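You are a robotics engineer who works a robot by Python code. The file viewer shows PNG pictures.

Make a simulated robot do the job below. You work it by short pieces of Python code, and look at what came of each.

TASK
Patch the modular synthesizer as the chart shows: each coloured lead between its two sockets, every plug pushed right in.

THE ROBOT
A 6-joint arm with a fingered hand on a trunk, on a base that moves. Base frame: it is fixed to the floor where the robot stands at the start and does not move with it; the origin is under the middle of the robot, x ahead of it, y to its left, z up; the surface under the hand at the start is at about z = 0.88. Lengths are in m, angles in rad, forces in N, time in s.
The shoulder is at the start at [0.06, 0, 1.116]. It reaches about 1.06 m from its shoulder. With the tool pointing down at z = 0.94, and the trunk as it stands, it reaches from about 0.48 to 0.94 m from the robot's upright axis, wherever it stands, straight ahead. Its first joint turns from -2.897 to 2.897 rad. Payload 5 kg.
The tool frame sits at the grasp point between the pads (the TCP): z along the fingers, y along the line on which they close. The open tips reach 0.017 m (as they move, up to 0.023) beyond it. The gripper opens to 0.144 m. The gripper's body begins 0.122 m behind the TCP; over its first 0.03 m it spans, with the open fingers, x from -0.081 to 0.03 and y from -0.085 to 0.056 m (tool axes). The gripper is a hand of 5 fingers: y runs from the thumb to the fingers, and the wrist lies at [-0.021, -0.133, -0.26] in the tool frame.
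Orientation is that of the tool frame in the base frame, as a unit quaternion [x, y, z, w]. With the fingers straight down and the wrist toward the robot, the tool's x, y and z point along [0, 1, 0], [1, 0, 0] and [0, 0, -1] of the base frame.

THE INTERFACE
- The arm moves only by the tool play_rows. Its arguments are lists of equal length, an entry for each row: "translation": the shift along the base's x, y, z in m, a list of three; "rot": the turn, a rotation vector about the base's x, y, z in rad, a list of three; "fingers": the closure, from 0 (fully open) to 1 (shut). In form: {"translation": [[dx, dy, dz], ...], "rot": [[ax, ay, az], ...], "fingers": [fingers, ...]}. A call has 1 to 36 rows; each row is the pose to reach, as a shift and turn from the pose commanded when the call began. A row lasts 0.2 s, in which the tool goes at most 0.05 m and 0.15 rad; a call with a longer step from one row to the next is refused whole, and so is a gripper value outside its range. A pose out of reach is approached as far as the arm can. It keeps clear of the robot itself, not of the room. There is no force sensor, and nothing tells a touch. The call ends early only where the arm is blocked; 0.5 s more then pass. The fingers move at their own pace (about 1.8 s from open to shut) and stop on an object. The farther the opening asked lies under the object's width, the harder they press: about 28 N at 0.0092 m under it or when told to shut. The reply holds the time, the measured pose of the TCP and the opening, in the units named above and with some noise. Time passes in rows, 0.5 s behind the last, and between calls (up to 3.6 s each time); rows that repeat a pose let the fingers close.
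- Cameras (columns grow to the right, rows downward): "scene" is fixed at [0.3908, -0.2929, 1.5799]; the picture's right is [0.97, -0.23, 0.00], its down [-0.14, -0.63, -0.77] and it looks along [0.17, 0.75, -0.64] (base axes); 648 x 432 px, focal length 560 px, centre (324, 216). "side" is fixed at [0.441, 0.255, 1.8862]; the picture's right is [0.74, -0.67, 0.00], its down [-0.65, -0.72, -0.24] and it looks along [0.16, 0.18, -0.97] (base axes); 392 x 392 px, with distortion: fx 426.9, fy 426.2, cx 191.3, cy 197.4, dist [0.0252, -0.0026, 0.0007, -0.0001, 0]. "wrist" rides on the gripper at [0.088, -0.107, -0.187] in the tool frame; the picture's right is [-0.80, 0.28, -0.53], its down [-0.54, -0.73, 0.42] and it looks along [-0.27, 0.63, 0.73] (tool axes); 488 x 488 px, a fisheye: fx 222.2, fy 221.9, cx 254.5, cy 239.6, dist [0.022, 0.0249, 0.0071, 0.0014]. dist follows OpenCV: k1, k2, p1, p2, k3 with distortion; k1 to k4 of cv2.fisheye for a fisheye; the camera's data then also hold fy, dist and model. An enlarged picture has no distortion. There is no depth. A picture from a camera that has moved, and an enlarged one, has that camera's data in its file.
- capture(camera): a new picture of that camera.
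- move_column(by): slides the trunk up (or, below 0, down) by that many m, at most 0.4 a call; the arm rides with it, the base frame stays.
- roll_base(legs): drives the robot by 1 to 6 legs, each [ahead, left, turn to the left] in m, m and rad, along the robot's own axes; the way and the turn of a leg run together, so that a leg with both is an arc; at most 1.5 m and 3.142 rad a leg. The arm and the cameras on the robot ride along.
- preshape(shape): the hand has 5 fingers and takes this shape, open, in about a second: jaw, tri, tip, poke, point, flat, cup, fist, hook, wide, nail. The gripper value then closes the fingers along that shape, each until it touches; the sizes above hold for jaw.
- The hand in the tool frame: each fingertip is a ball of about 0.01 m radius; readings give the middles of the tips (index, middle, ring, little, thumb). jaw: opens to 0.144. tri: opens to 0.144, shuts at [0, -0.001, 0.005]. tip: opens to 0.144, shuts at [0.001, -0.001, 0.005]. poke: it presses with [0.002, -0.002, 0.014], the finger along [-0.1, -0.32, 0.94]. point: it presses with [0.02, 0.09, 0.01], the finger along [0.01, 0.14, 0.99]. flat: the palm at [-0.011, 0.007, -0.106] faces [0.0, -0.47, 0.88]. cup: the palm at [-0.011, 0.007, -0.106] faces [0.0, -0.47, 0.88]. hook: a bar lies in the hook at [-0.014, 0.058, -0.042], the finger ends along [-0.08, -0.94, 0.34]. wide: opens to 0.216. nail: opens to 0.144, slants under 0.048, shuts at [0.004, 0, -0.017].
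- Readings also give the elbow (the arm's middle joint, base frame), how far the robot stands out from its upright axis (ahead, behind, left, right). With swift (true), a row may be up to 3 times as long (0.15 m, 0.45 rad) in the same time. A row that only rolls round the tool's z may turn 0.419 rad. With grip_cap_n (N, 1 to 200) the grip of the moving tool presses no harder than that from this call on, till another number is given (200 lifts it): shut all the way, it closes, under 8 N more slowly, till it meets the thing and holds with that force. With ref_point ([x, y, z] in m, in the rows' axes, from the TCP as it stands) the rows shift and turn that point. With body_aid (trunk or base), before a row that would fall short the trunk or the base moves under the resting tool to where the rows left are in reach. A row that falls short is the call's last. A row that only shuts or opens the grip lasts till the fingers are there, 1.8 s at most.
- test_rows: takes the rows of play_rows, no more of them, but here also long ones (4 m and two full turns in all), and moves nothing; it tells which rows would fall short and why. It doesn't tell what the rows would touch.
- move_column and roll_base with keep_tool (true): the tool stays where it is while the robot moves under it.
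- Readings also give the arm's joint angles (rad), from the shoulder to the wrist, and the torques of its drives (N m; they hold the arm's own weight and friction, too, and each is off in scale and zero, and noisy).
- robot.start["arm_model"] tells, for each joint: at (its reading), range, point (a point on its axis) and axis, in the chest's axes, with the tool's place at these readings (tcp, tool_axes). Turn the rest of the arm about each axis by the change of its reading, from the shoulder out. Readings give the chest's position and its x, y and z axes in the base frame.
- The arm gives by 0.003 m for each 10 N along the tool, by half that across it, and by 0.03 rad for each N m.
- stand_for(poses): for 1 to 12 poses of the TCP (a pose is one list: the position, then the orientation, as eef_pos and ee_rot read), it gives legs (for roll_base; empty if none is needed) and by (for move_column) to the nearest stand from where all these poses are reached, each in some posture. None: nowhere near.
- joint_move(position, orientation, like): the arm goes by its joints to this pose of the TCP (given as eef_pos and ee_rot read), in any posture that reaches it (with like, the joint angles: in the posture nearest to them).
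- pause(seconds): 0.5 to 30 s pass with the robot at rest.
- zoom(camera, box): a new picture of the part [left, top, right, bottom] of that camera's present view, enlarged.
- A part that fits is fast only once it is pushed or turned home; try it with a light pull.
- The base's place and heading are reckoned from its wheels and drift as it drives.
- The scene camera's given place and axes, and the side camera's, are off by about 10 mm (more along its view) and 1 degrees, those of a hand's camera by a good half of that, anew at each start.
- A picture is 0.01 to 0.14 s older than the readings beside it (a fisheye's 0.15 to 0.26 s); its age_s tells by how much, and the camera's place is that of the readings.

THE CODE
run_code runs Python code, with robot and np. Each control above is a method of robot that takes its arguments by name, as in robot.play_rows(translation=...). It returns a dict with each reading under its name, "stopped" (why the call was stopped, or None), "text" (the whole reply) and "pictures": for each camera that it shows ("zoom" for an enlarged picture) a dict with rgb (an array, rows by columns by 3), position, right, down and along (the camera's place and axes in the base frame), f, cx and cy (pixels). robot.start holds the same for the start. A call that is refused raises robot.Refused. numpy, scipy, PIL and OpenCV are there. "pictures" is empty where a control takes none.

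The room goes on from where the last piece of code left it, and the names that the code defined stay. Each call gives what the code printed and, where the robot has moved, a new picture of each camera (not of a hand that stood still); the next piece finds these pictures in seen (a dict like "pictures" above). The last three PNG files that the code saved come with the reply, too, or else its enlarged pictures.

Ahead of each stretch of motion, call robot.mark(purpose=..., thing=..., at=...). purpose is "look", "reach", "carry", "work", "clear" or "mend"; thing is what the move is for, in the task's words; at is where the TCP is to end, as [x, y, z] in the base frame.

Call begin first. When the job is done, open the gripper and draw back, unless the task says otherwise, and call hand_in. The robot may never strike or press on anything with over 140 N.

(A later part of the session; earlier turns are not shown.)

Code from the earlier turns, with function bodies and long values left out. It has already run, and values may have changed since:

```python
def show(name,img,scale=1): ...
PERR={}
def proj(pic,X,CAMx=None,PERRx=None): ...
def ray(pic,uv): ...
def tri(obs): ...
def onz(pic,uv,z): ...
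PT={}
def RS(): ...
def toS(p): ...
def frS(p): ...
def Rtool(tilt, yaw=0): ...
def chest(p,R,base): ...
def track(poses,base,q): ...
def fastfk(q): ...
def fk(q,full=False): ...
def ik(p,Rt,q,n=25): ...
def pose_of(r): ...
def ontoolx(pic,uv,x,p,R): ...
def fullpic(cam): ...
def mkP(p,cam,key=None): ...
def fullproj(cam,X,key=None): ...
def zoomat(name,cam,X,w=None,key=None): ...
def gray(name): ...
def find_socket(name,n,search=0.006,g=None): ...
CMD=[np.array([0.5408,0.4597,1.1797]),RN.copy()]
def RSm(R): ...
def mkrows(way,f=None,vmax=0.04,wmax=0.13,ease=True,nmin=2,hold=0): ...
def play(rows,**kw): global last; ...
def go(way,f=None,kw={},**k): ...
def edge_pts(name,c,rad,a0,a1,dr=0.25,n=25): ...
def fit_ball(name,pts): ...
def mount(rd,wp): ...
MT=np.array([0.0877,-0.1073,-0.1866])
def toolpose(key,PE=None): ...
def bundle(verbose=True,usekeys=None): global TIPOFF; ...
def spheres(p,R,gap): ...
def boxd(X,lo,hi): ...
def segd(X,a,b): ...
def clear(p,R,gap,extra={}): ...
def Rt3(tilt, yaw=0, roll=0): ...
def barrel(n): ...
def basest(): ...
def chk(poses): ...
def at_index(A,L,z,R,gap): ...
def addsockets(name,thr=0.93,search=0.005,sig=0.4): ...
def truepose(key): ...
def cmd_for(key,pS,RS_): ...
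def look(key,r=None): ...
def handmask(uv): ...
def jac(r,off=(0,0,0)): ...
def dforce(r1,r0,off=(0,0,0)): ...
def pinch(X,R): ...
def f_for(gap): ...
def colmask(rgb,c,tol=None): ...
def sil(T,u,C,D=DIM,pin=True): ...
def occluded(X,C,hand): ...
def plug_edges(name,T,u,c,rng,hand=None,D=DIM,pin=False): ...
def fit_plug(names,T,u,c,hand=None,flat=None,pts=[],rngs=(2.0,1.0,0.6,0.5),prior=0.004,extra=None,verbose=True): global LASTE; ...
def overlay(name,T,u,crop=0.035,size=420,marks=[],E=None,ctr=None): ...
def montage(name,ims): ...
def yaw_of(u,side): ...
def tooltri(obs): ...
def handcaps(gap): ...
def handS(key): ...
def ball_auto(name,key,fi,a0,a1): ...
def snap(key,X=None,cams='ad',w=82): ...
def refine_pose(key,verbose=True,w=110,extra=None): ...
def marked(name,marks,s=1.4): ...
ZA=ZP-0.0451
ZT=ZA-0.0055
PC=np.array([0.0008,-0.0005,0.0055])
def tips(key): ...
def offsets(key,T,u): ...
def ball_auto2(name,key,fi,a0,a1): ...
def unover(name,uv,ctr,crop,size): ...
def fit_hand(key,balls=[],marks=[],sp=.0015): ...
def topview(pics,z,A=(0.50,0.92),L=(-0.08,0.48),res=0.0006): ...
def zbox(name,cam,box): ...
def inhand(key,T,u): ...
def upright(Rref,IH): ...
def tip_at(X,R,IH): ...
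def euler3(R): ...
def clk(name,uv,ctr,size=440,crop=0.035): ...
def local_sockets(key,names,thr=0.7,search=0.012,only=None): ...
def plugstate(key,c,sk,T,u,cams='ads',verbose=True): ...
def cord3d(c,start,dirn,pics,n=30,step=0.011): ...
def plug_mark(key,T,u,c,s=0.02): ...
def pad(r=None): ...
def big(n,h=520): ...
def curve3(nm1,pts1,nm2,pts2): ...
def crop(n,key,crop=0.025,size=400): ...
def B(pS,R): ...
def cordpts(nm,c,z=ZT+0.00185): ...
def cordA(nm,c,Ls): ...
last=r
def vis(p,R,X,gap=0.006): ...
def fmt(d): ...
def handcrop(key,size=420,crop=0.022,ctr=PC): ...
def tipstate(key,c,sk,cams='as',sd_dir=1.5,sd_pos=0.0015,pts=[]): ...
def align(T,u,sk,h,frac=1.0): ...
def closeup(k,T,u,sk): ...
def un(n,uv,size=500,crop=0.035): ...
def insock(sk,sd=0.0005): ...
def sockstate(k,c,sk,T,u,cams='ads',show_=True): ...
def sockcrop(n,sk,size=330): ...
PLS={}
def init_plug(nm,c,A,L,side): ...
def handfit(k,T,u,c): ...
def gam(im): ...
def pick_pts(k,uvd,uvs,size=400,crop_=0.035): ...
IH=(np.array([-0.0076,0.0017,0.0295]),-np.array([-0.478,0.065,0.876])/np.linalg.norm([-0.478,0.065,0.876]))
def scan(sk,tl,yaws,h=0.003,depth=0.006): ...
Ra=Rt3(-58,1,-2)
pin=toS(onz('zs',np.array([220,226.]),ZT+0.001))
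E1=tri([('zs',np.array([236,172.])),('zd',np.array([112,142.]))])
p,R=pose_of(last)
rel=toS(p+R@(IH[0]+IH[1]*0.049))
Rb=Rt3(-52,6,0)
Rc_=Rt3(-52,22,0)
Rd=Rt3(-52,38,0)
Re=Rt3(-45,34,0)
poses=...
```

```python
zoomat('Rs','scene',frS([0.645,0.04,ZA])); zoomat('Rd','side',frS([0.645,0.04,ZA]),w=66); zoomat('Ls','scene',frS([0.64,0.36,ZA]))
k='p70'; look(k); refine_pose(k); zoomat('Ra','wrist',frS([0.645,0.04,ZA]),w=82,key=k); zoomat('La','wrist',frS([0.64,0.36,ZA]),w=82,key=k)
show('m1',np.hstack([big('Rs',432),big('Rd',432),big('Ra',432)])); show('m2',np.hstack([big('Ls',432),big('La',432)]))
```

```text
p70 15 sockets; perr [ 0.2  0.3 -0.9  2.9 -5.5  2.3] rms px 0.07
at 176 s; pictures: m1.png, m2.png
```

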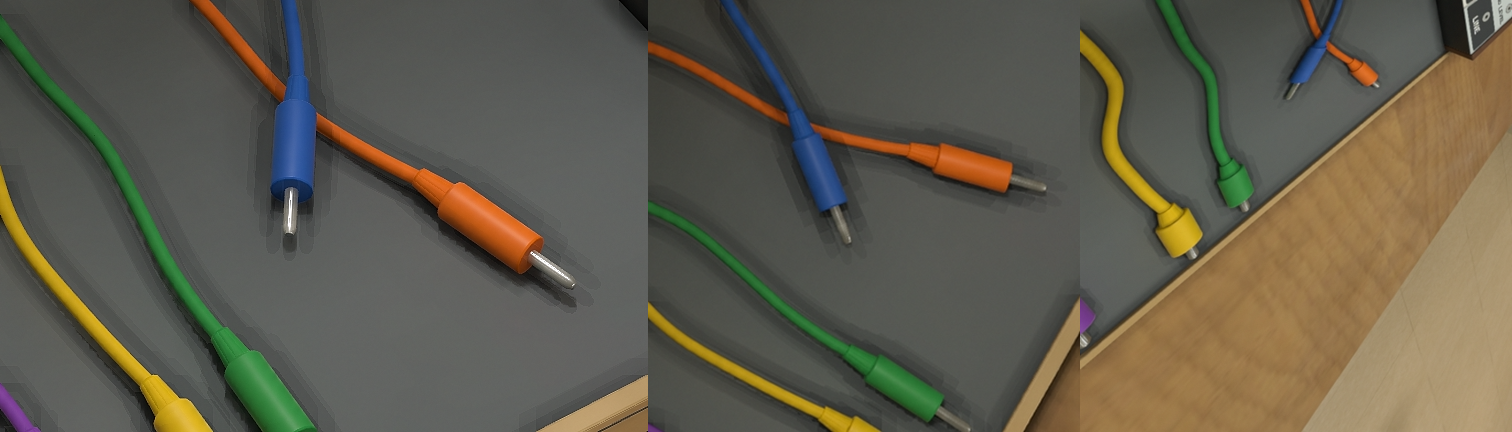

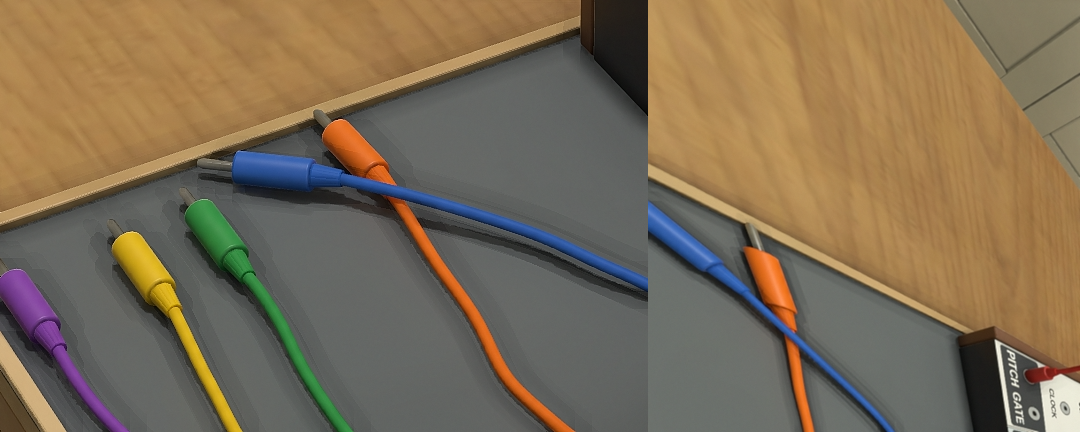

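```python
T0_=tri([('Rs',np.array([289,231.])),('Rd',np.array([848-648,240.])*392/432)]); e_=tri([('Rs',np.array([297,77.])),('Rd',np.array([796-648,112.])*392/432)]); print(toS(T0_),toS(e_))
T,u=fit_plug(['Rs','Rd','Ra'],T0_,e_-T0_,'b'); print(yaw_of(u,'R'),np.degrees(np.arcsin(u[2])),[toS(T+u*s_) for s_ in (0.013,0.03,0.039)])
PLS['bR']=(T,u)
T0_=onz('Ls',np.array([201,162.]),ZA); e_=onz('Ls',np.array([343,180.]),ZA+0.002)
TL,uL=fit_plug(['Ls','La'],T0_,e_-T0_,'b',rngs=(3,2,1,0.6,0.5)); print(yaw_of(uL,'L'),np.degrees(np.arcsin(uL[2])),[toS(TL+uL*s_) for s_ in (0,0.013,0.03,0.039)]); PLS['bL']=(TL,uL)
print(cordA('Rs','o',[0.05,0.06,0.07,0.08,0.09,0.10,0.11,0.12]))
for c,(a,b) in {'o':((318,115),(391,182)),'g':((185,192),(250,281)),'y':((114,226),(176,312))}.items():
    T0_=onz('Ls',np.array(a,float),ZA); e_=onz('Ls',np.array(b,float),ZA); PLS[c+'L']=fit_plug(['Ls'],T0_,e_-T0_,c,flat=ZA,rngs=(3,2,1,0.6,0.5),verbose=False); print(c,toS(PLS[c+'L'][0]),toS(PLS[c+'L'][0]+PLS[c+'L'][1]*0.026),yaw_of(PLS[c+'L'][1],'L'))
montage('m',[overlay(n,T,u,size=330) for n in ('Rs','Rd')]+[overlay(n,TL,uL,size=330) for n in ('Ls','La')])
```

```text
[0.6346 0.0404 0.8961] [0.6626 0.0788 0.9007]
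fit {'Rs': 58, 'Rd': 58, 'Ra': 58} med 0.14 mm; tip [0.6346 0.0399 0.8959] u [0.5838 0.809  0.0678] sd mm [0.03 0.04 0.08 0.07 0.15]
-35.814893211443774 3.8892371171046682 [array([0.6422, 0.0504, 0.8967]), array([0.6521, 0.0642, 0.8979]), array([0.6574, 0.0714, 0.8985])]
fit {'Ls': 58, 'La': 34} med 0.1 mm; tip [0.617  0.4052 0.8953] u [ 0.7227 -0.6877  0.0692] sd mm [0.03 0.22 0.18 0.14 0.06]
46.418647093443035 3.966739110226882 [array([0.617 , 0.4052, 0.8953]), array([0.6264, 0.3963, 0.8962]), array([0.6386, 0.3846, 0.8973]), array([0.6451, 0.3784, 0.898 ])]
[(0.05, 0.6704), (0.06, 0.6661), (0.07, 0.6641), (0.08, 0.6589), (0.09, 0.6596), (0.1, 0.6594), (0.11, 0.6594), (0.12, 0.658)]
o [0.6625 0.4097 0.8951] [0.6633 0.3837 0.8959] 1.9495206314559728
g [0.6068 0.3949 0.8945] [0.6062 0.3689 0.8957] -1.2911817659012759
y [0.5798 0.3913 0.8949] [0.5793 0.3653 0.8958] -1.1139728458454026
at 176 s; pictures: m.png
```

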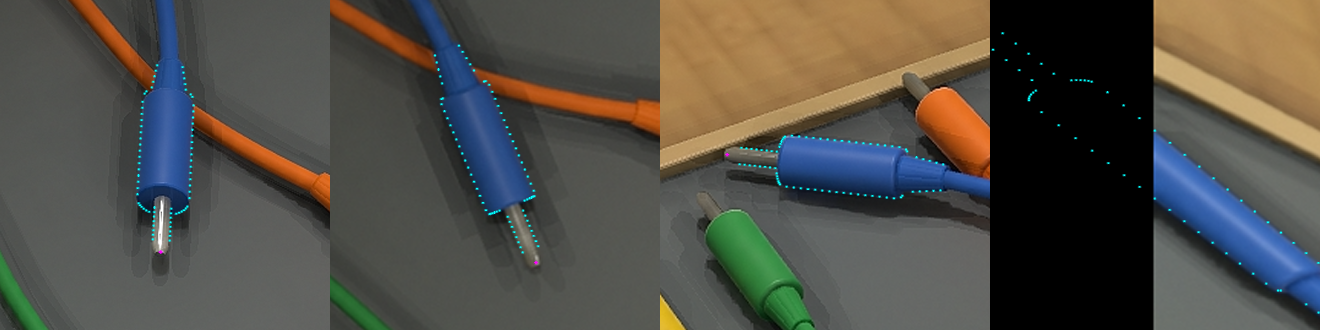

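```python
T,u=PLS['bR']; G=toS(T+u*0.0245); yw=yaw_of(u,'R')
Rg=Rt3(-56,yw,-2.7); R1_=Rt3(-52,-15,-2)
poses=[(pinch([0.675,0.085,1.0],R1_),R1_),(pinch([G[0]-0.002,G[1]+0.002,0.93],Rg),Rg),(pinch([G[0]-0.002,G[1]+0.002,0.915],Rg),Rg)]
chk(poses); pe=pinch([G[0],G[1],0.8985],Rg); print(fmt(clear(pe,Rg,0.014)),pe+Rg@MT)
robot.mark(purpose='mend',thing='blue lead, first plug',at=frS(pe).tolist())
r=go([B(*q) for q in poses],f=f_for(0.0145),vmax=0.035,wmax=0.13)
k='p71'; PERR[k]=PERR['p66'].copy(); snap(k,cams='ads'); handfit(k,T,u,'b')
def trio(k,T,u): montage('m',[gam(overlay(k+c,T,u,marks=[(x,(255,255,0)) for x in tips(k)],size=400)) for c in 'ads'])
trio(k,T,u)
```

```text
[0.676 0.089 1.004] [-0.61  0.04  1.79 -1.58  1.54  0.17] err 0.0 sv 0.09
[0.65  0.065 0.934] [-0.57  0.27  1.73 -1.71  1.87  0.28] err 0.0 sv 0.12
[0.65  0.065 0.919] [-0.57  0.28  1.75 -1.7   1.85  0.32] err 0.0 sv 0.121
synth:17.0(i3) tray:6.6(i20) knob:124.0(i3) PITCHo:98.5(cam) TPITCH:119.5(cam0) [0.6827 0.2917 0.9288]
t 179.2 S [0.6496 0.0621 0.9193] err mm [ 0.  -2.8  0.5] rot err [-0.004  0.005  0.002] open 0.0113 tips [0.0011, 0.0171, 0.0062] [0.0001, -0.0177, 0.0044]
no sockets
pinch [0.6522 0.0595 0.9173] index [0.6663 0.0489 0.9175] thumb [0.6385 0.0699 0.9176]
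p71 hand perr [ 1.8  2.1 -0.5  0.8  0.7  0.2] res [ 1.3 -0.3 -2.1 -1.4 -0.2 10.3 -6.3 13.3 -1.2  1.1]
heights [23.5 23.8]
s [0.0263 0.0272] offs [ 0.0139 -0.0114  0.0166] [-0.0144  0.0089  0.0168] wedge 43.8 pin in tool [ 0.0016 -0.0017  0.0379] [-0.4978 -0.0071  0.8673]
at 179 s; pictures: scene, wrist, side, m.png
```

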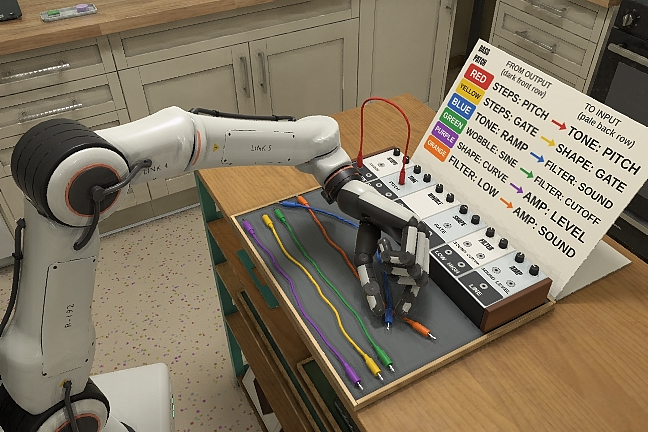

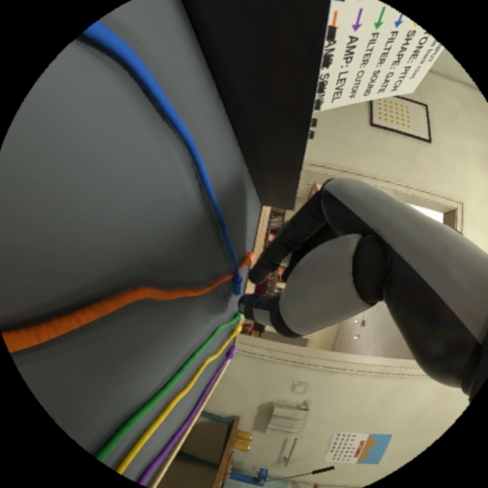

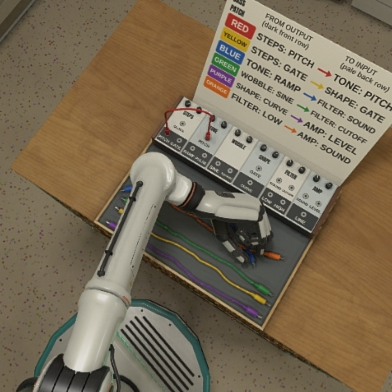

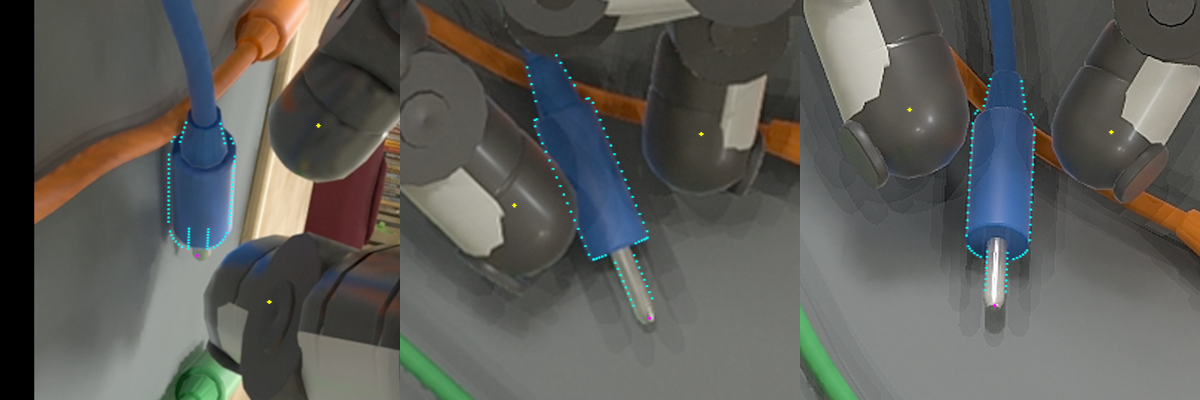

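```python
r0=last; yh=Rg[:,1]*[1,1,0]
Xg=np.array([G[0],G[1],0.8988])-yh*0.0006+toS(u)*[1,1,0]*0.0012
r=go([cmd_for(k,pinch(Xg+[0,0,0.011],Rg),Rg),cmd_for(k,pinch(Xg,Rg),Rg)],vmax=0.007); print(dforce(r,r0,PC))
r=go([(CMD[0],CMD[1])],f=1.0,nmin=4,kw=dict(grip_cap_n=8)); print('pad',pad(),dforce(r,r0,PC))
k='p72'; PERR[k]=PERR['p71'].copy(); snap(k,cams='ads')
T,u=fit_plug([k+'s',k+'d'],T,u,'b',hand=handS(k),rngs=(4,3,2,1,0.6,0.5)); print(yaw_of(u,'R'),np.degrees(np.arcsin(u[2])))
handfit(k,T,u,'b'); trio(k,T,u)
```

```text
t 180.5 S [0.648  0.0642 0.9059] err mm [-0.4 -0.5  2.9] rot err [-0.002  0.003 -0.005] open 0.0135 tips [0.0011, 0.0171, 0.0062] [-0.0022, -0.0182, 0.0031]
(array([ 0.5696, -0.0346,  5.9449]), array([ 0.0187, -0.3744,  0.1933, -0.0199,  0.0266,  0.0972]))
t 182.2 S [0.6483 0.0628 0.9043] err mm [-0.  -1.9  1.3] rot err [-0.009 -0.002 -0.002] open 0.0001 tips [0.0007, 0.014, 0.0068] [-0.0014, -0.0111, 0.0038]
pad 0.0251 (array([ 3.3512, -1.8098,  5.1449]), array([-0.1382,  0.0466,  0.2042, -0.0855,  0.0859,  0.1203]))
no sockets
pinch [0.6477 0.0612 0.9007] index [0.6587 0.0518 0.9009] thumb [0.6391 0.0677 0.9029]
fit {'p72s': 31, 'p72d': 29} med 0.1 mm; tip [0.6358 0.0378 0.8966] u [0.5827 0.8126 0.0147] sd mm [0.07 0.09 0.31 0.13 0.44]
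-35.64441481101522 0.8414056906480617
p72 hand perr [ 3.6  1.4 -1.6  1.5 -0.   2.2] res [  1.5   2.2  -0.   -5.3  -0.3  -1.2 -35.3   8.5  -1.2  -0.7]
heights [ 8.5 10.5]
s [0.024  0.0255] offs [ 0.0105 -0.0076  0.0022] [-0.01    0.0071  0.0043] wedge 14.5 pin in tool [-0.0114  0.0011  0.0289] [-0.549   0.0055  0.8358]
at 182 s; pictures: scene, wrist, side, m.png
```

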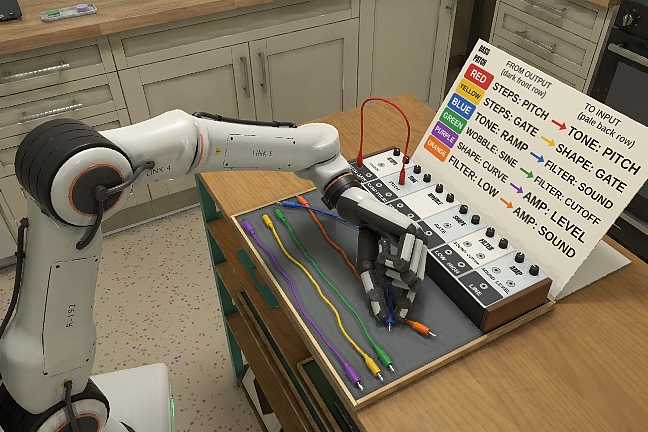

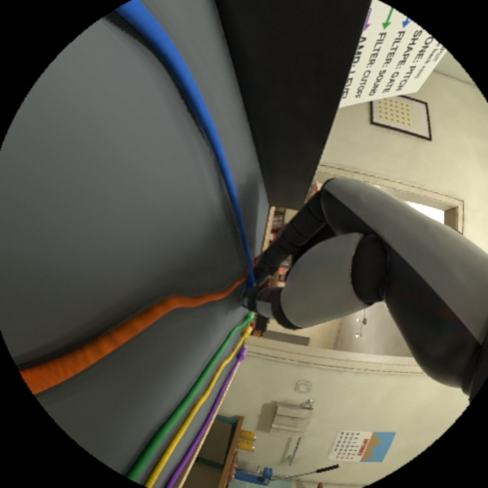

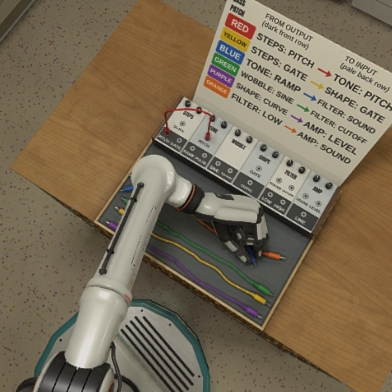

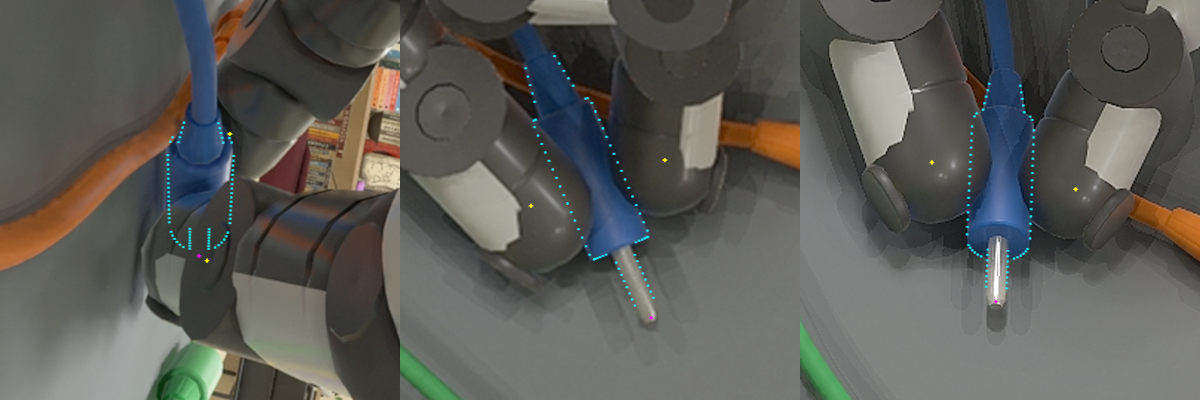

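```python
IH=inhand(k,T,u); Bp=IH[0]+IH[1]*0.033
Rp=Rt3(-52,-39,-2.7); Xp=np.array([0.6597,0.094,0.9003])
robot.mark(purpose='carry',thing='blue plug onto the orange cord, for a better grip',at=frS(Xp-Rp@Bp).tolist())
kk='p71'
r0=go([(CMD[0]+[0,0,0.013],CMD[1]),cmd_for(kk,Xp+[0,-0.004,0.006]-Rp@Bp,Rp),cmd_for(kk,Xp+[0,0,0.002]-Rp@Bp,Rp)],vmax=0.009); print('pad',pad())
k='p73'; PERR[k]=PERR['p71'].copy(); snap(k,cams='ads'); p,R=toolpose(k)
T,u=fit_plug([k+'s',k+'d'],p+R@IH[0],R@IH[1],'b',hand=handS(k),rngs=(4,3,2,1,0.6,0.5)); print(yaw_of(u,'R'),np.degrees(np.arcsin(u[2])),toS(T+u*0.033))
print(cordA(k+'s','o',[0.05,0.06,0.07,0.08,0.11,0.12,0.13]),cordA(k+'d','o',[0.06,0.07,0.08,0.09,0.10,0.11,0.12,0.13]))
trio(k,T,u)
```

```text
t 183.9 S [0.6534 0.0905 0.9086] err mm [ 0.  -2.3 -0.2] rot err [-0.007  0.006  0.004] open 0.0001 tips [0.0004, 0.0128, 0.007] [-0.0012, -0.0129, 0.0054]
pad 0.0257
no sockets
pinch [0.6537 0.0898 0.9039] index [0.6632 0.0803 0.9039] thumb [0.6433 0.0967 0.9049]
fit {'p73s': 35, 'p73d': 27} med 0.09 mm; tip [0.6375 0.0688 0.8975] u [0.6431 0.7615 0.0811] sd mm [0.05 0.07 0.11 0.06 0.26]
-40.181911421576075 4.651612319798284 [0.6588 0.0939 0.9002]
[(0.05, 0.6703), (0.06, 0.6663), (0.07, 0.6629), (0.08, None), (0.11, None), (0.12, None), (0.13, None)] [(0.06, 0.6653), (0.07, None), (0.08, None), (0.09, None), (0.1, None), (0.11, None), (0.12, None), (0.13, None)]
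at 184 s; pictures: scene, wrist, side, m.png
```

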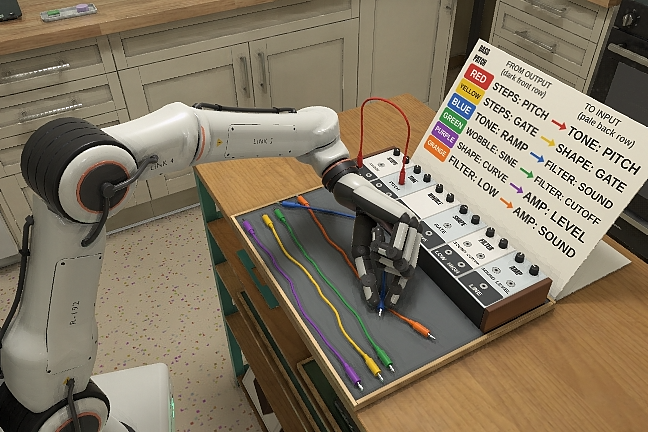

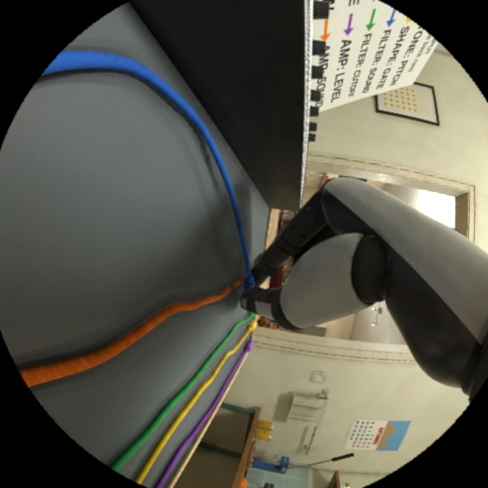

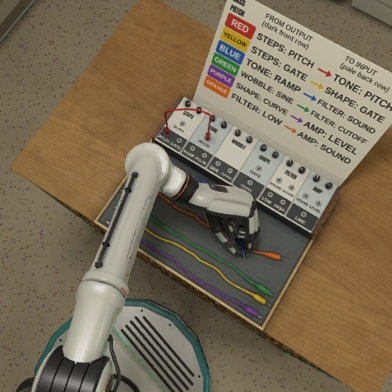

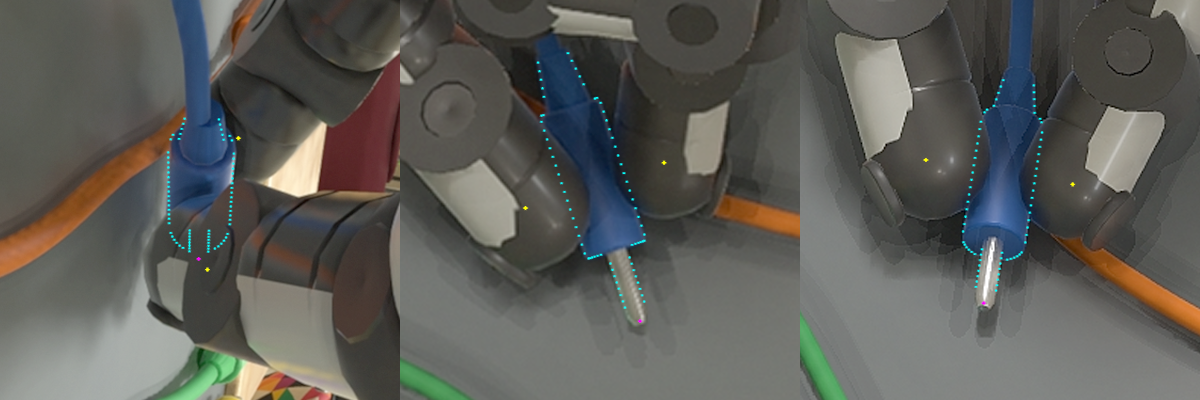

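```python
uh=frS([np.sin(np.radians(40)),np.cos(np.radians(40)),0])
r=go([(CMD[0],CMD[1])],f=f_for(0.018),nmin=2)
r=go([(CMD[0]+uh*0.0095+[0,0,0.001],CMD[1])],nmin=2)
k='p74'; PERR[k]=PERR['p71'].copy(); snap(k,cams='ads')
T,u=fit_plug([k+'s',k+'d'],T,u,'b',hand=handS(k),rngs=(4,3,2,1,0.6,0.5)); print(yaw_of(u,'R'),np.degrees(np.arcsin(u[2])),toS(T+u*0.032))
handfit(k,T,u,'b'); trio(k,T,u)
```

```text
t 185.1 S [0.6533 0.0907 0.9084] err mm [-0.1 -2.2 -0.4] rot err [-0.006  0.005  0.001] open 0.0166 tips [0.0005, 0.0183, 0.0065] [0.0004, -0.0211, 0.0051]
t 186.0 S [0.6586 0.0989 0.91  ] err mm [-0.9 -1.2  0.2] rot err [-0.003  0.006  0.002] open 0.0166 tips [0.0005, 0.0183, 0.0065] [0.0004, -0.0211, 0.0051]
no sockets
pinch [0.658  0.0974 0.9041] index [0.6719 0.0848 0.9046] thumb [0.642  0.1105 0.9038]
fit {'p74s': 58, 'p74d': 58} med 0.09 mm; tip [0.6333 0.0745 0.8976] u [0.738  0.6719 0.0624] sd mm [0.03 0.05 0.1  0.05 0.17]
-47.68345627470758 3.5748741864495623 [0.6569 0.096  0.8996]
p74 hand perr [ 2.2  2.   0.7  0.  -0.3  0.5] res [ -0.8   2.    0.2  -4.5  -5.    2.4 -34.9   4.   -2.    2.2]
heights [14.7 13.8]
s [0.0352 0.0303] offs [ 0.0126 -0.0144  0.0056] [-0.0137  0.0146  0.005 ] wedge 15.3 pin in tool [-0.0138 -0.0061  0.0366] [-0.564  -0.1517  0.8117]
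at 186 s; pictures: scene, wrist, side, m.png
```

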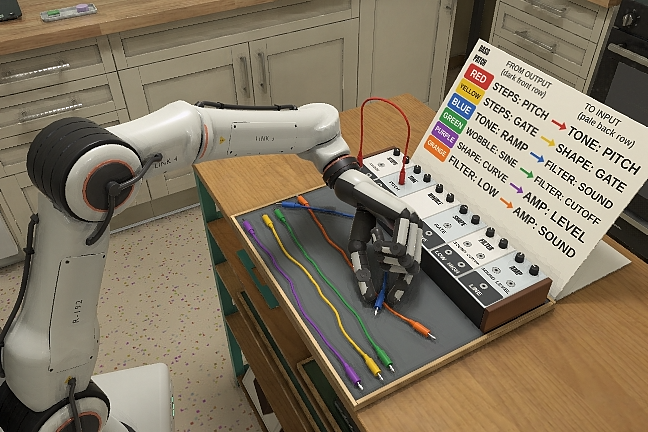

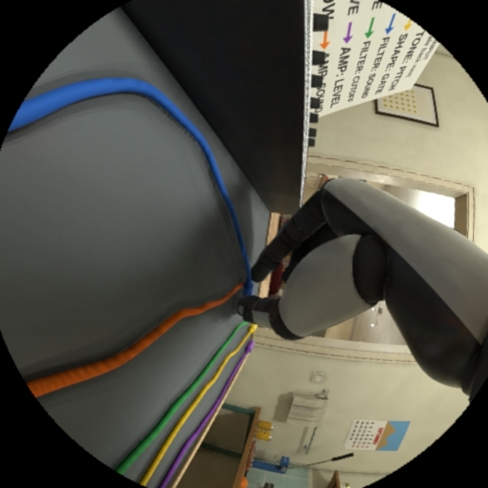

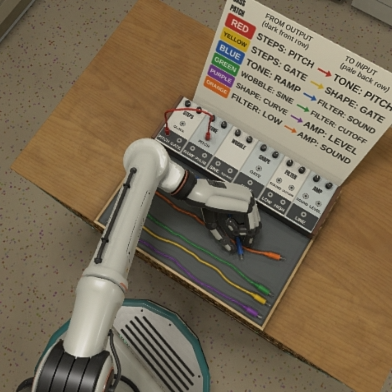

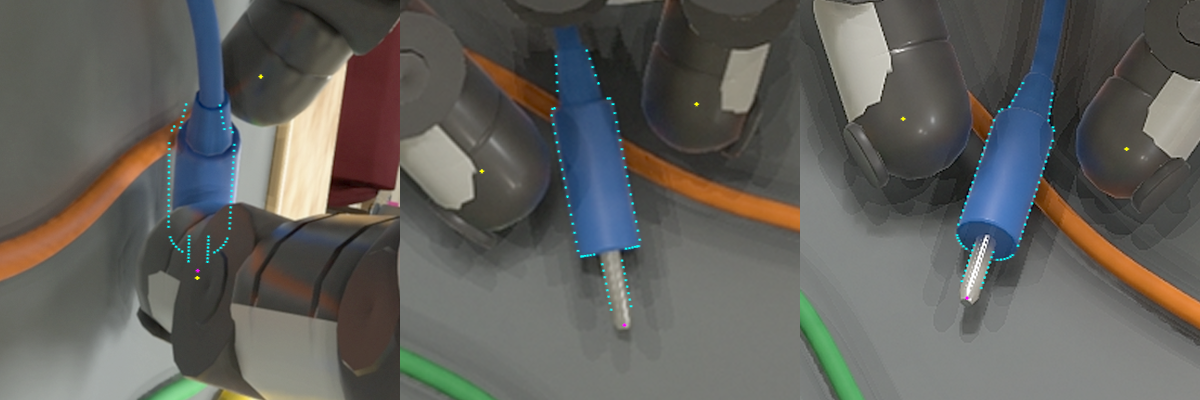

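```python
G=toS(T+u*0.0325); Rg=Rt3(-50,-47.5,-2.5); yh=Rg[:,1]*[1,1,0]
Xg=np.array([G[0],G[1],0.8985])-yh*0.0005
pe=pinch(Xg+[0,0,0.002],Rg); print(fmt(clear(pe,Rg,0.018)),pe+Rg@MT); r0=last
robot.mark(purpose='reach',thing='blue lead, first plug',at=frS(pe).tolist())
r=go([cmd_for(k,pinch(Xg+[0,0,0.005],Rg),Rg),cmd_for(k,pinch(Xg,Rg),Rg)],vmax=0.004,wmax=0.08); print(dforce(r,r0,PC))
r=go([(CMD[0],CMD[1])],f=1.0,nmin=3,kw=dict(grip_cap_n=12)); print('pad',pad(),dforce(r,r0,PC))
k='p75'; PERR[k]=PERR['p74'].copy(); snap(k,cams='ads')
T,u=fit_plug([k+'s',k+'d'],T,u,'b',hand=handS(k),rngs=(4,3,2,1,0.6,0.5)); print(yaw_of(u,'R'),np.degrees(np.arcsin(u[2])),toS(T+u*0.032))
handfit(k,T,u,'b'); trio(k,T,u)
```

```text
synth:8.1(cam) tray:10.0(i20) knob:110.6(i3) PITCHo:40.9(cam) TPITCH:71.9(cam0) [0.7328 0.3144 0.9527]
t 187.5 S [0.6586 0.0973 0.9061] err mm [ 0.3 -1.8  3.2] rot err [-0.002  0.005 -0.002] open 0.0175 tips [0.0005, 0.0183, 0.0065] [-0.0023, -0.0196, 0.0037]
(array([-0.412 ,  1.0983,  7.4314]), array([ 0.0059, -2.0385,  1.2467,  0.0757, -0.1201,  0.1633]))
t 188.6 S [0.6601 0.0967 0.9062] err mm [ 1.8 -2.5  3.3] rot err [-0.005 -0.002  0.003] open 0.0 tips [0.0013, 0.0141, 0.0085] [-0.0024, -0.0131, 0.0057]
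pad 0.0272 (array([ 5.188 , -0.9203,  7.3341]), array([ 0.0373, -1.8632,  1.0949,  0.0825, -0.1206,  0.1342]))
no sockets
pinch [0.6595 0.0968 0.9036] index [0.668  0.0846 0.902 ] thumb [0.6493 0.1046 0.9052]
fit {'p75s': 43, 'p75d': 40} med 0.1 mm; tip [0.6349 0.0724 0.8983] u [0.7468 0.6631 0.0504] sd mm [0.04 0.06 0.15 0.05 0.24]
-48.399008274067015 2.890103280097613 [0.6588 0.0936 0.8999]
p75 hand perr [ 2.8  1.3 -1.   1.4 -0.1  1.1] res [ 5.4 -0.3 -0.3 -2.9 -2.5  1.5  0.9  3.2 -0.4 -1.1]
heights [ 8.8 12. ]
s [0.0318 0.0312] offs [ 0.0092 -0.0104 -0.0004] [-0.0091  0.01    0.0029] wedge 5.3 pin in tool [-0.0188 -0.0004  0.034 ] [-0.6061 -0.0207  0.7951]
at 189 s; pictures: scene, wrist, side, m.png
```

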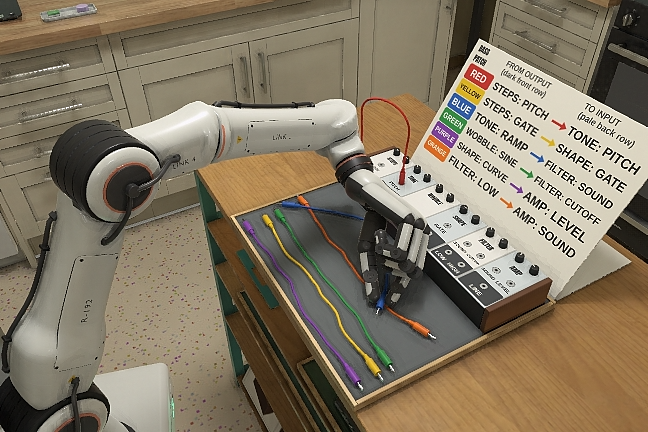

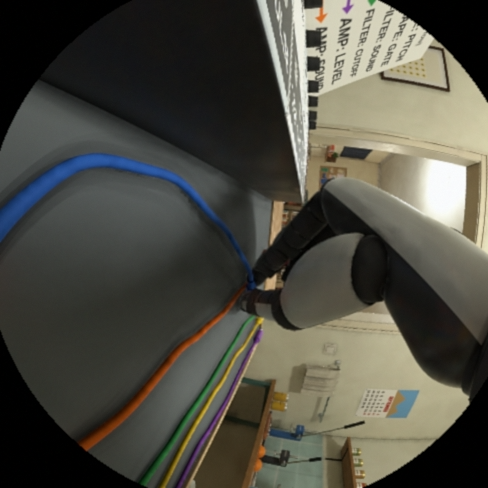

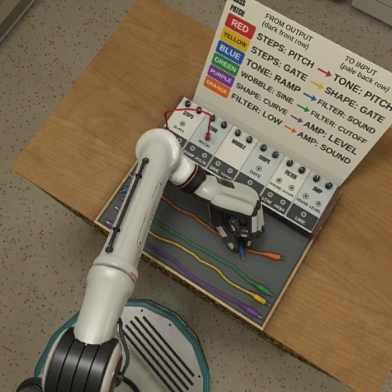

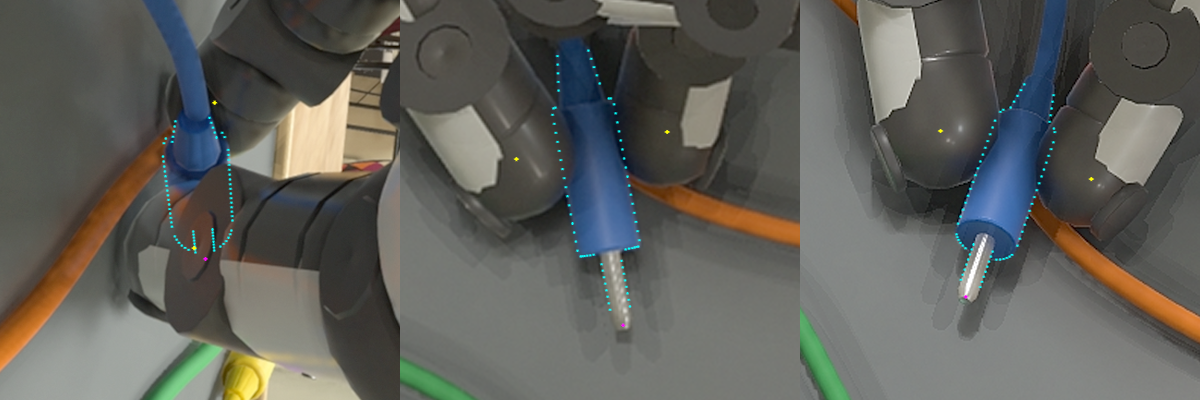

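```python
IH=inhand(k,T,u)
robot.mark(purpose='carry',thing='blue lead, first plug',at=(PT['FSOUND']+[0,0,0.03]).tolist())
R1_=Rt3(-50,-36,-2)
r=go([(CMD[0]+[0,0,0.02],CMD[1]),B(pinch([0.657,0.10,0.96],R1_),R1_)],vmax=0.016,kw=dict(grip_cap_n=16)); print('pad',pad())
def measure_in_hand(k,c,prev=None):
    if prev: PERR[k]=PERR[prev].copy()
    snap(k,cams='ads'); p,R=toolpose(k)
    T,u=fit_plug([k+'s',k+'d'],p+R@IH[0],R@IH[1],c,hand=handS(k),rngs=(4,3,2,1,0.6,0.5),prior=0.006)
    handfit(k,T,u,c); trio(k,T,u); return T,u
k='p76'; T,u=measure_in_hand(k,'b','p75')
```

```text
t 190.3 S [0.6584 0.1018 0.9634] err mm [-1.1 -1.  -0.8] rot err [ 0.002 -0.003 -0.004] open 0.0 tips [0.0011, 0.0124, 0.007] [-0.0037, -0.0135, 0.0051]
pad 0.0259
p76 2 sockets; perr [ 0.4  1.3 -0.6 -2.4 -0.5  4.3] rms px 0.08
pinch [0.6585 0.1    0.9586] index [0.6685 0.0916 0.9579] thumb [0.6464 0.1056 0.9618]
fit {'p76s': 39, 'p76d': 33} med 0.09 mm; tip [0.6399 0.0719 0.9565] u [ 0.5558  0.8293 -0.0573] sd mm [0.06 0.07 0.35 0.14 0.51]
p76 hand perr [ 0.3  0.9 -0.6  0.1 -1.4  6.2] res [ 2.1  1.5 -1.3 -1.2 -1.5 -0.3  0.6  2.6 -1.3 -2. ]
heights [66.  69.9]
s [0.0313 0.0303] offs [ 0.011  -0.0073  0.002 ] [-0.0105  0.0075  0.0059] wedge 16.8 pin in tool [-0.0197  0.0003  0.0322] [-0.6863  0.036   0.7264]
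at 190 s; pictures: scene, wrist, side, m.png
```

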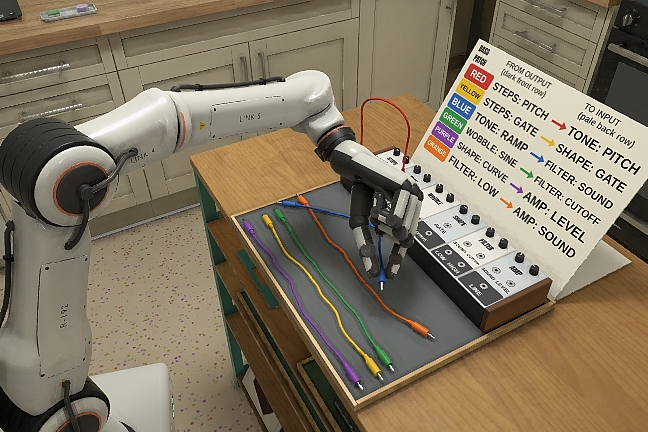

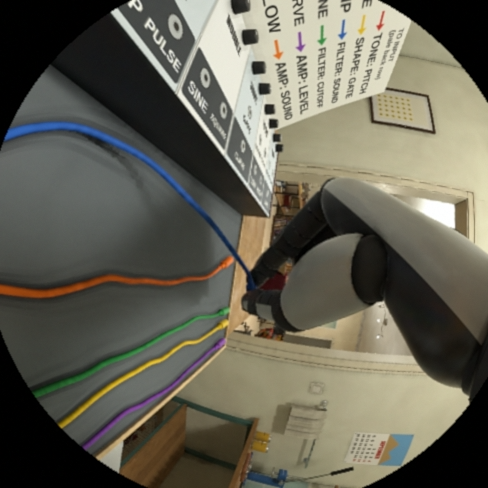

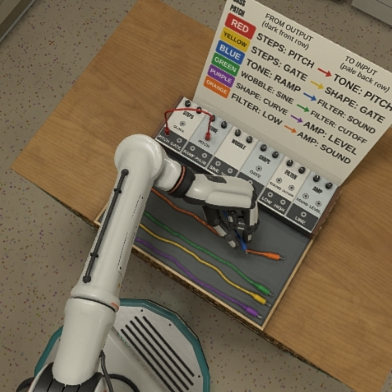

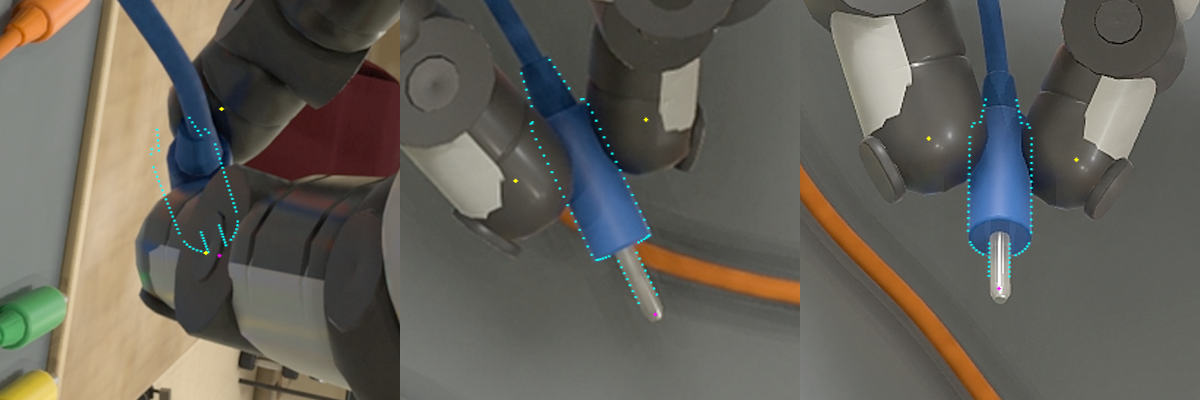

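```python
refine_pose(k); p,R=toolpose(k); u0=R@IH[1]
T,u=fit_plug([k+'s',k+'d'],p+R@IH[0],u0,'b',hand=handS(k),rngs=(4,3,2,1,0.6,0.5),prior=0.006,extra=lambda a,b:np.array([(b-u0)[2]/0.003]))
handfit(k,T,u,'b')
T,u=fit_plug([k+'s',k+'d',k+'a'],T,u,'b',hand=handS(k),rngs=(2,1,0.6,0.5),prior=0.006); offsets(k,T,u)
montage('m',[gam(handcrop('p75',size=330)),gam(handcrop('p76',size=330)),gam(overlay(k+'a',T,u,size=330,crop=0.025)),gam(overlay(k+'s',T,u,size=330))])
```

```text
p76 3 sockets; perr [ 0.4  1.4 -0.7 -4.  -0.8  4.3] rms px 0.06
fit {'p76s': 40, 'p76d': 33} med 0.08 mm; tip [0.6399 0.0715 0.9551] u [0.5412 0.8397 0.0458] sd mm [0.04 0.06 0.11 0.05 0.06]
p76 hand perr [-0.1  1.  -0.6 -1.4 -2.4  6.9] res [ 1.9  1.  -1.5 -1.2 -1.6 -0.2  0.4  2.  -1.3 -2.5]
heights [66.4 70.3]
s [0.0315 0.0314] offs [ 0.0112 -0.0073  0.0006] [-0.0108  0.0067  0.0045] wedge 10.9 pin in tool [-0.0185  0.0007  0.0336] [-0.6061  0.0495  0.7938]
fit {'p76s': 40, 'p76d': 36, 'p76a': 13} med 0.09 mm; tip [0.6401 0.0715 0.9545] u [0.5362 0.8405 0.0772] sd mm [0.04 0.07 0.06 0.06 0.13]
s [0.0314 0.0315] offs [ 0.0113 -0.0072  0.0002] [-0.0109  0.0066  0.0041] wedge 9.5 pin in tool [-0.018   0.0007  0.034 ] [-0.5806  0.0528  0.8125]
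at 190 s; pictures: m.png
```

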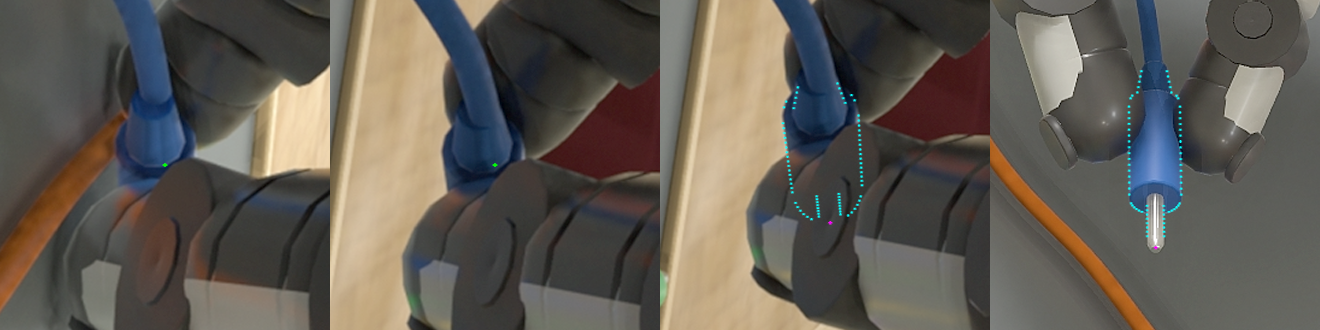

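```python
IH=(np.array([-0.0182,0.0007,0.0338]),-np.array([-0.59,0.05,0.805])/np.linalg.norm([-0.59,0.05,0.805]))
Ra=Rt3(-47,-12,-1); Rb=Rt3(-44,6,0)
poses=[(pinch([0.655,0.15,1.10],Ra),Ra),(pinch([0.657,0.185,1.205],Rb),Rb),(pinch([0.660,0.138,1.226],Rb),Rb)]
chk(poses)
r=go([B(*q) for q in poses],vmax=0.028); print('pad',pad())
zbox('zs','scene',[240,150,400,270]); print(toS(onz('zs',np.array([220,226.]),ZT+0.001)))
```

```text
[0.656 0.153 1.104] [-0.73 -0.    1.55 -1.55  1.76 -0.12] err 0.0 sv 0.111
[0.657 0.188 1.21 ] [-0.75 -0.06  1.32 -1.36  1.69 -0.48] err 0.0 sv 0.096
[0.66  0.141 1.231] [-0.64 -0.08  1.29 -1.27  1.64 -0.57] err 0.0 sv 0.093
t 193.4 S [0.6587 0.1397 1.2303] err mm [-1.5 -1.6 -0.2] rot err [ 0.    -0.005 -0.001] open 0.0 tips [0.001, 0.0105, 0.0067] [-0.0046, -0.0142, 0.0051]
pad 0.0247
[0.6305 0.3689 0.8917]
at 194 s; pictures: scene, wrist, side, 713_zoom.png
```

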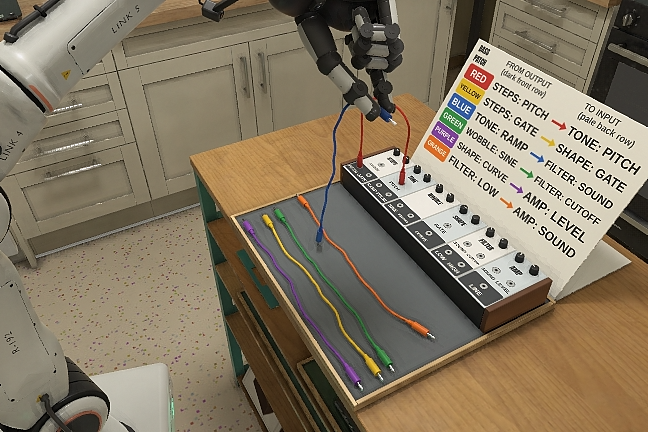

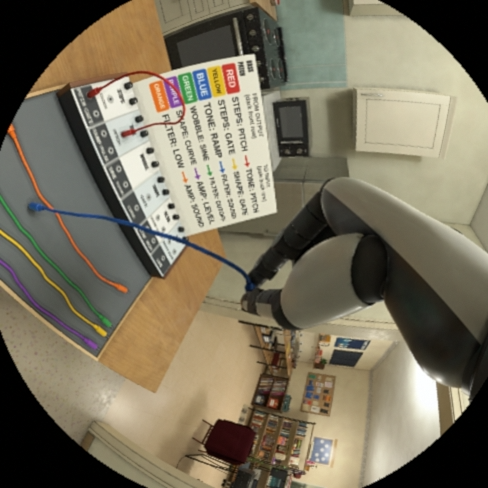

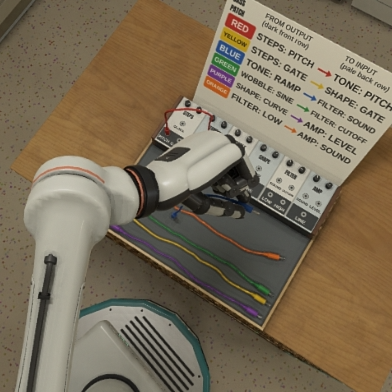

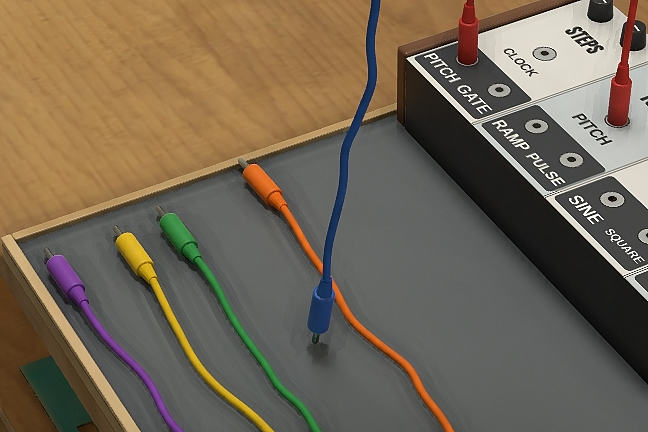

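```python
k='p77'; look(k); refine_pose(k); p,R=toolpose(k); zoomat(k+'a','wrist',p+R@PC,w=82,key=k)
X=frS([0.635,0.25,0.9]); zoomat('zd','side',X,w=66); zoomat('zs','scene',X); zoomat('za','wrist',X,w=82,key=k)
T0_=onz('zs',np.array([324,216.]),0.9)
montage('m',[gam(handcrop('p76',size=330)),gam(handcrop(k,size=330)),big('zd',330),big('zs',330)])
print(toS(p+R@(IH[0]+IH[1]*0.049)))
```

```text
p77 12 sockets; perr [ 0.8  1.4 -1.3  2.1 -5.4  2. ] rms px 0.09
[0.6579 0.1523 1.2264]
at 194 s; pictures: m.png
```

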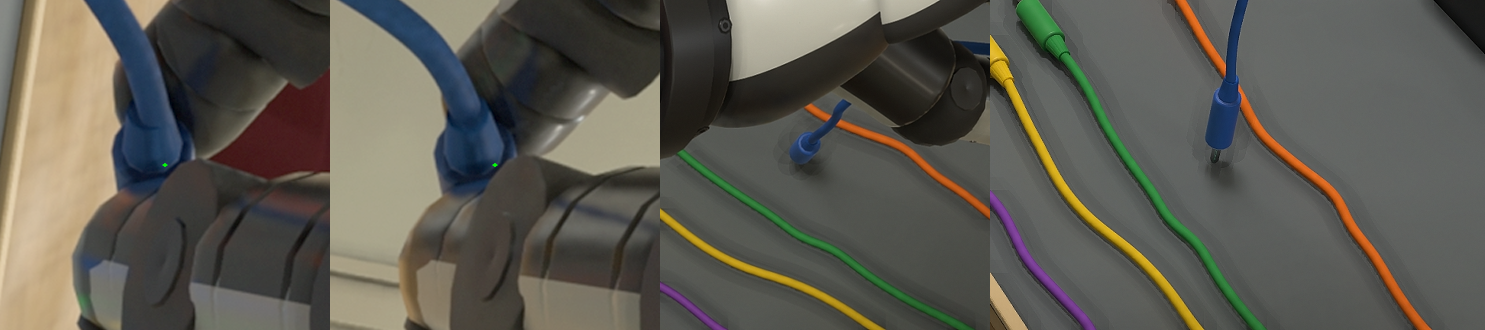

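```python
a_=np.radians(41); IH=(np.array([-0.0198,0.0007,0.0318]),-np.array([-np.sin(a_),0.05,np.cos(a_)])/np.hypot(1,0.05))
S_=toS(PT['FSOUND']); Ri=upright(Rt3(41,-14,0),IH); ph=tip_at(S_+[0,0,0.010],Ri,IH)
Ra=Rt3(-42,10,0); Rb=Rt3(-28,12,0); Rc_=Rt3(2,4,0); Rd=Rt3(30,-9,0)
poses=[(pinch([0.695,0.138,1.208],Ra),Ra),(pinch([0.748,0.138,1.165],Rb),Rb),(pinch([0.778,0.125,1.085],Rc_),Rc_),(pinch([0.812,0.105,1.015],Rd),Rd),(ph,Ri)]
print(fmt(vis(ph,Ri,S_+[0,0,0.01])),fmt(clear(tip_at(S_-[0,0,0.006],Ri,IH),Ri,0.006)))
r=go([B(*q) for q in poses],vmax=0.035,wmax=0.135); print('pad',pad())
k='p78'; snap(k,X=PT['FSOUND']+[0,0,0.024],cams='ads')
T,u=tipstate(k,'b','FSOUND',cams='ads',sd_dir=3,sd_pos=0.0025)
zoomat('Ls','scene',frS([0.65,0.24,0.9])); show('m2',np.hstack([gam(handcrop('p77',size=432)),gam(handcrop(k,size=432)),big('Ls',432)]))
```

```text
s:-40.0(body) d:-9.0(t10) a:-10.0(t1) synth:16.6(i10) tray:71.3(l2) knob:21.3(i1) PITCHo:263.0(t10) TPITCH:176.2(t10)
t 197.9 S [0.8266 0.0892 0.9894] err mm [-1.3 -1.9  1.1] rot err [-0.005  0.002  0.002] open 0.0 tips [0.0016, 0.0046, 0.0052] [-0.0054, -0.0085, 0.0028]
pad 0.0131
p78 8 sockets; perr [ 0.1  1.9  0.6 -0.1 -1.5 -1.4] rms px 0.1
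pinch [0.828  0.095  0.9847] index [0.8331 0.0941 0.9852] thumb [0.8186 0.0906 0.9831]
fit {'p78a': 0, 'p78d': 0, 'p78s': 0} med 0.0 mm; tip [0.828  0.0965 0.9513] u [-0.0019  0.0056  1.    ] sd mm [1.41 1.41 1.24 0.52 0.52]
tip-socket mm [-0.16 -0.58 10.  ] predicted [-0.16 -0.58 10.  ] lean deg [-0.1  0.3]
at 198 s; pictures: scene, wrist, side, m.png, m2.png
```

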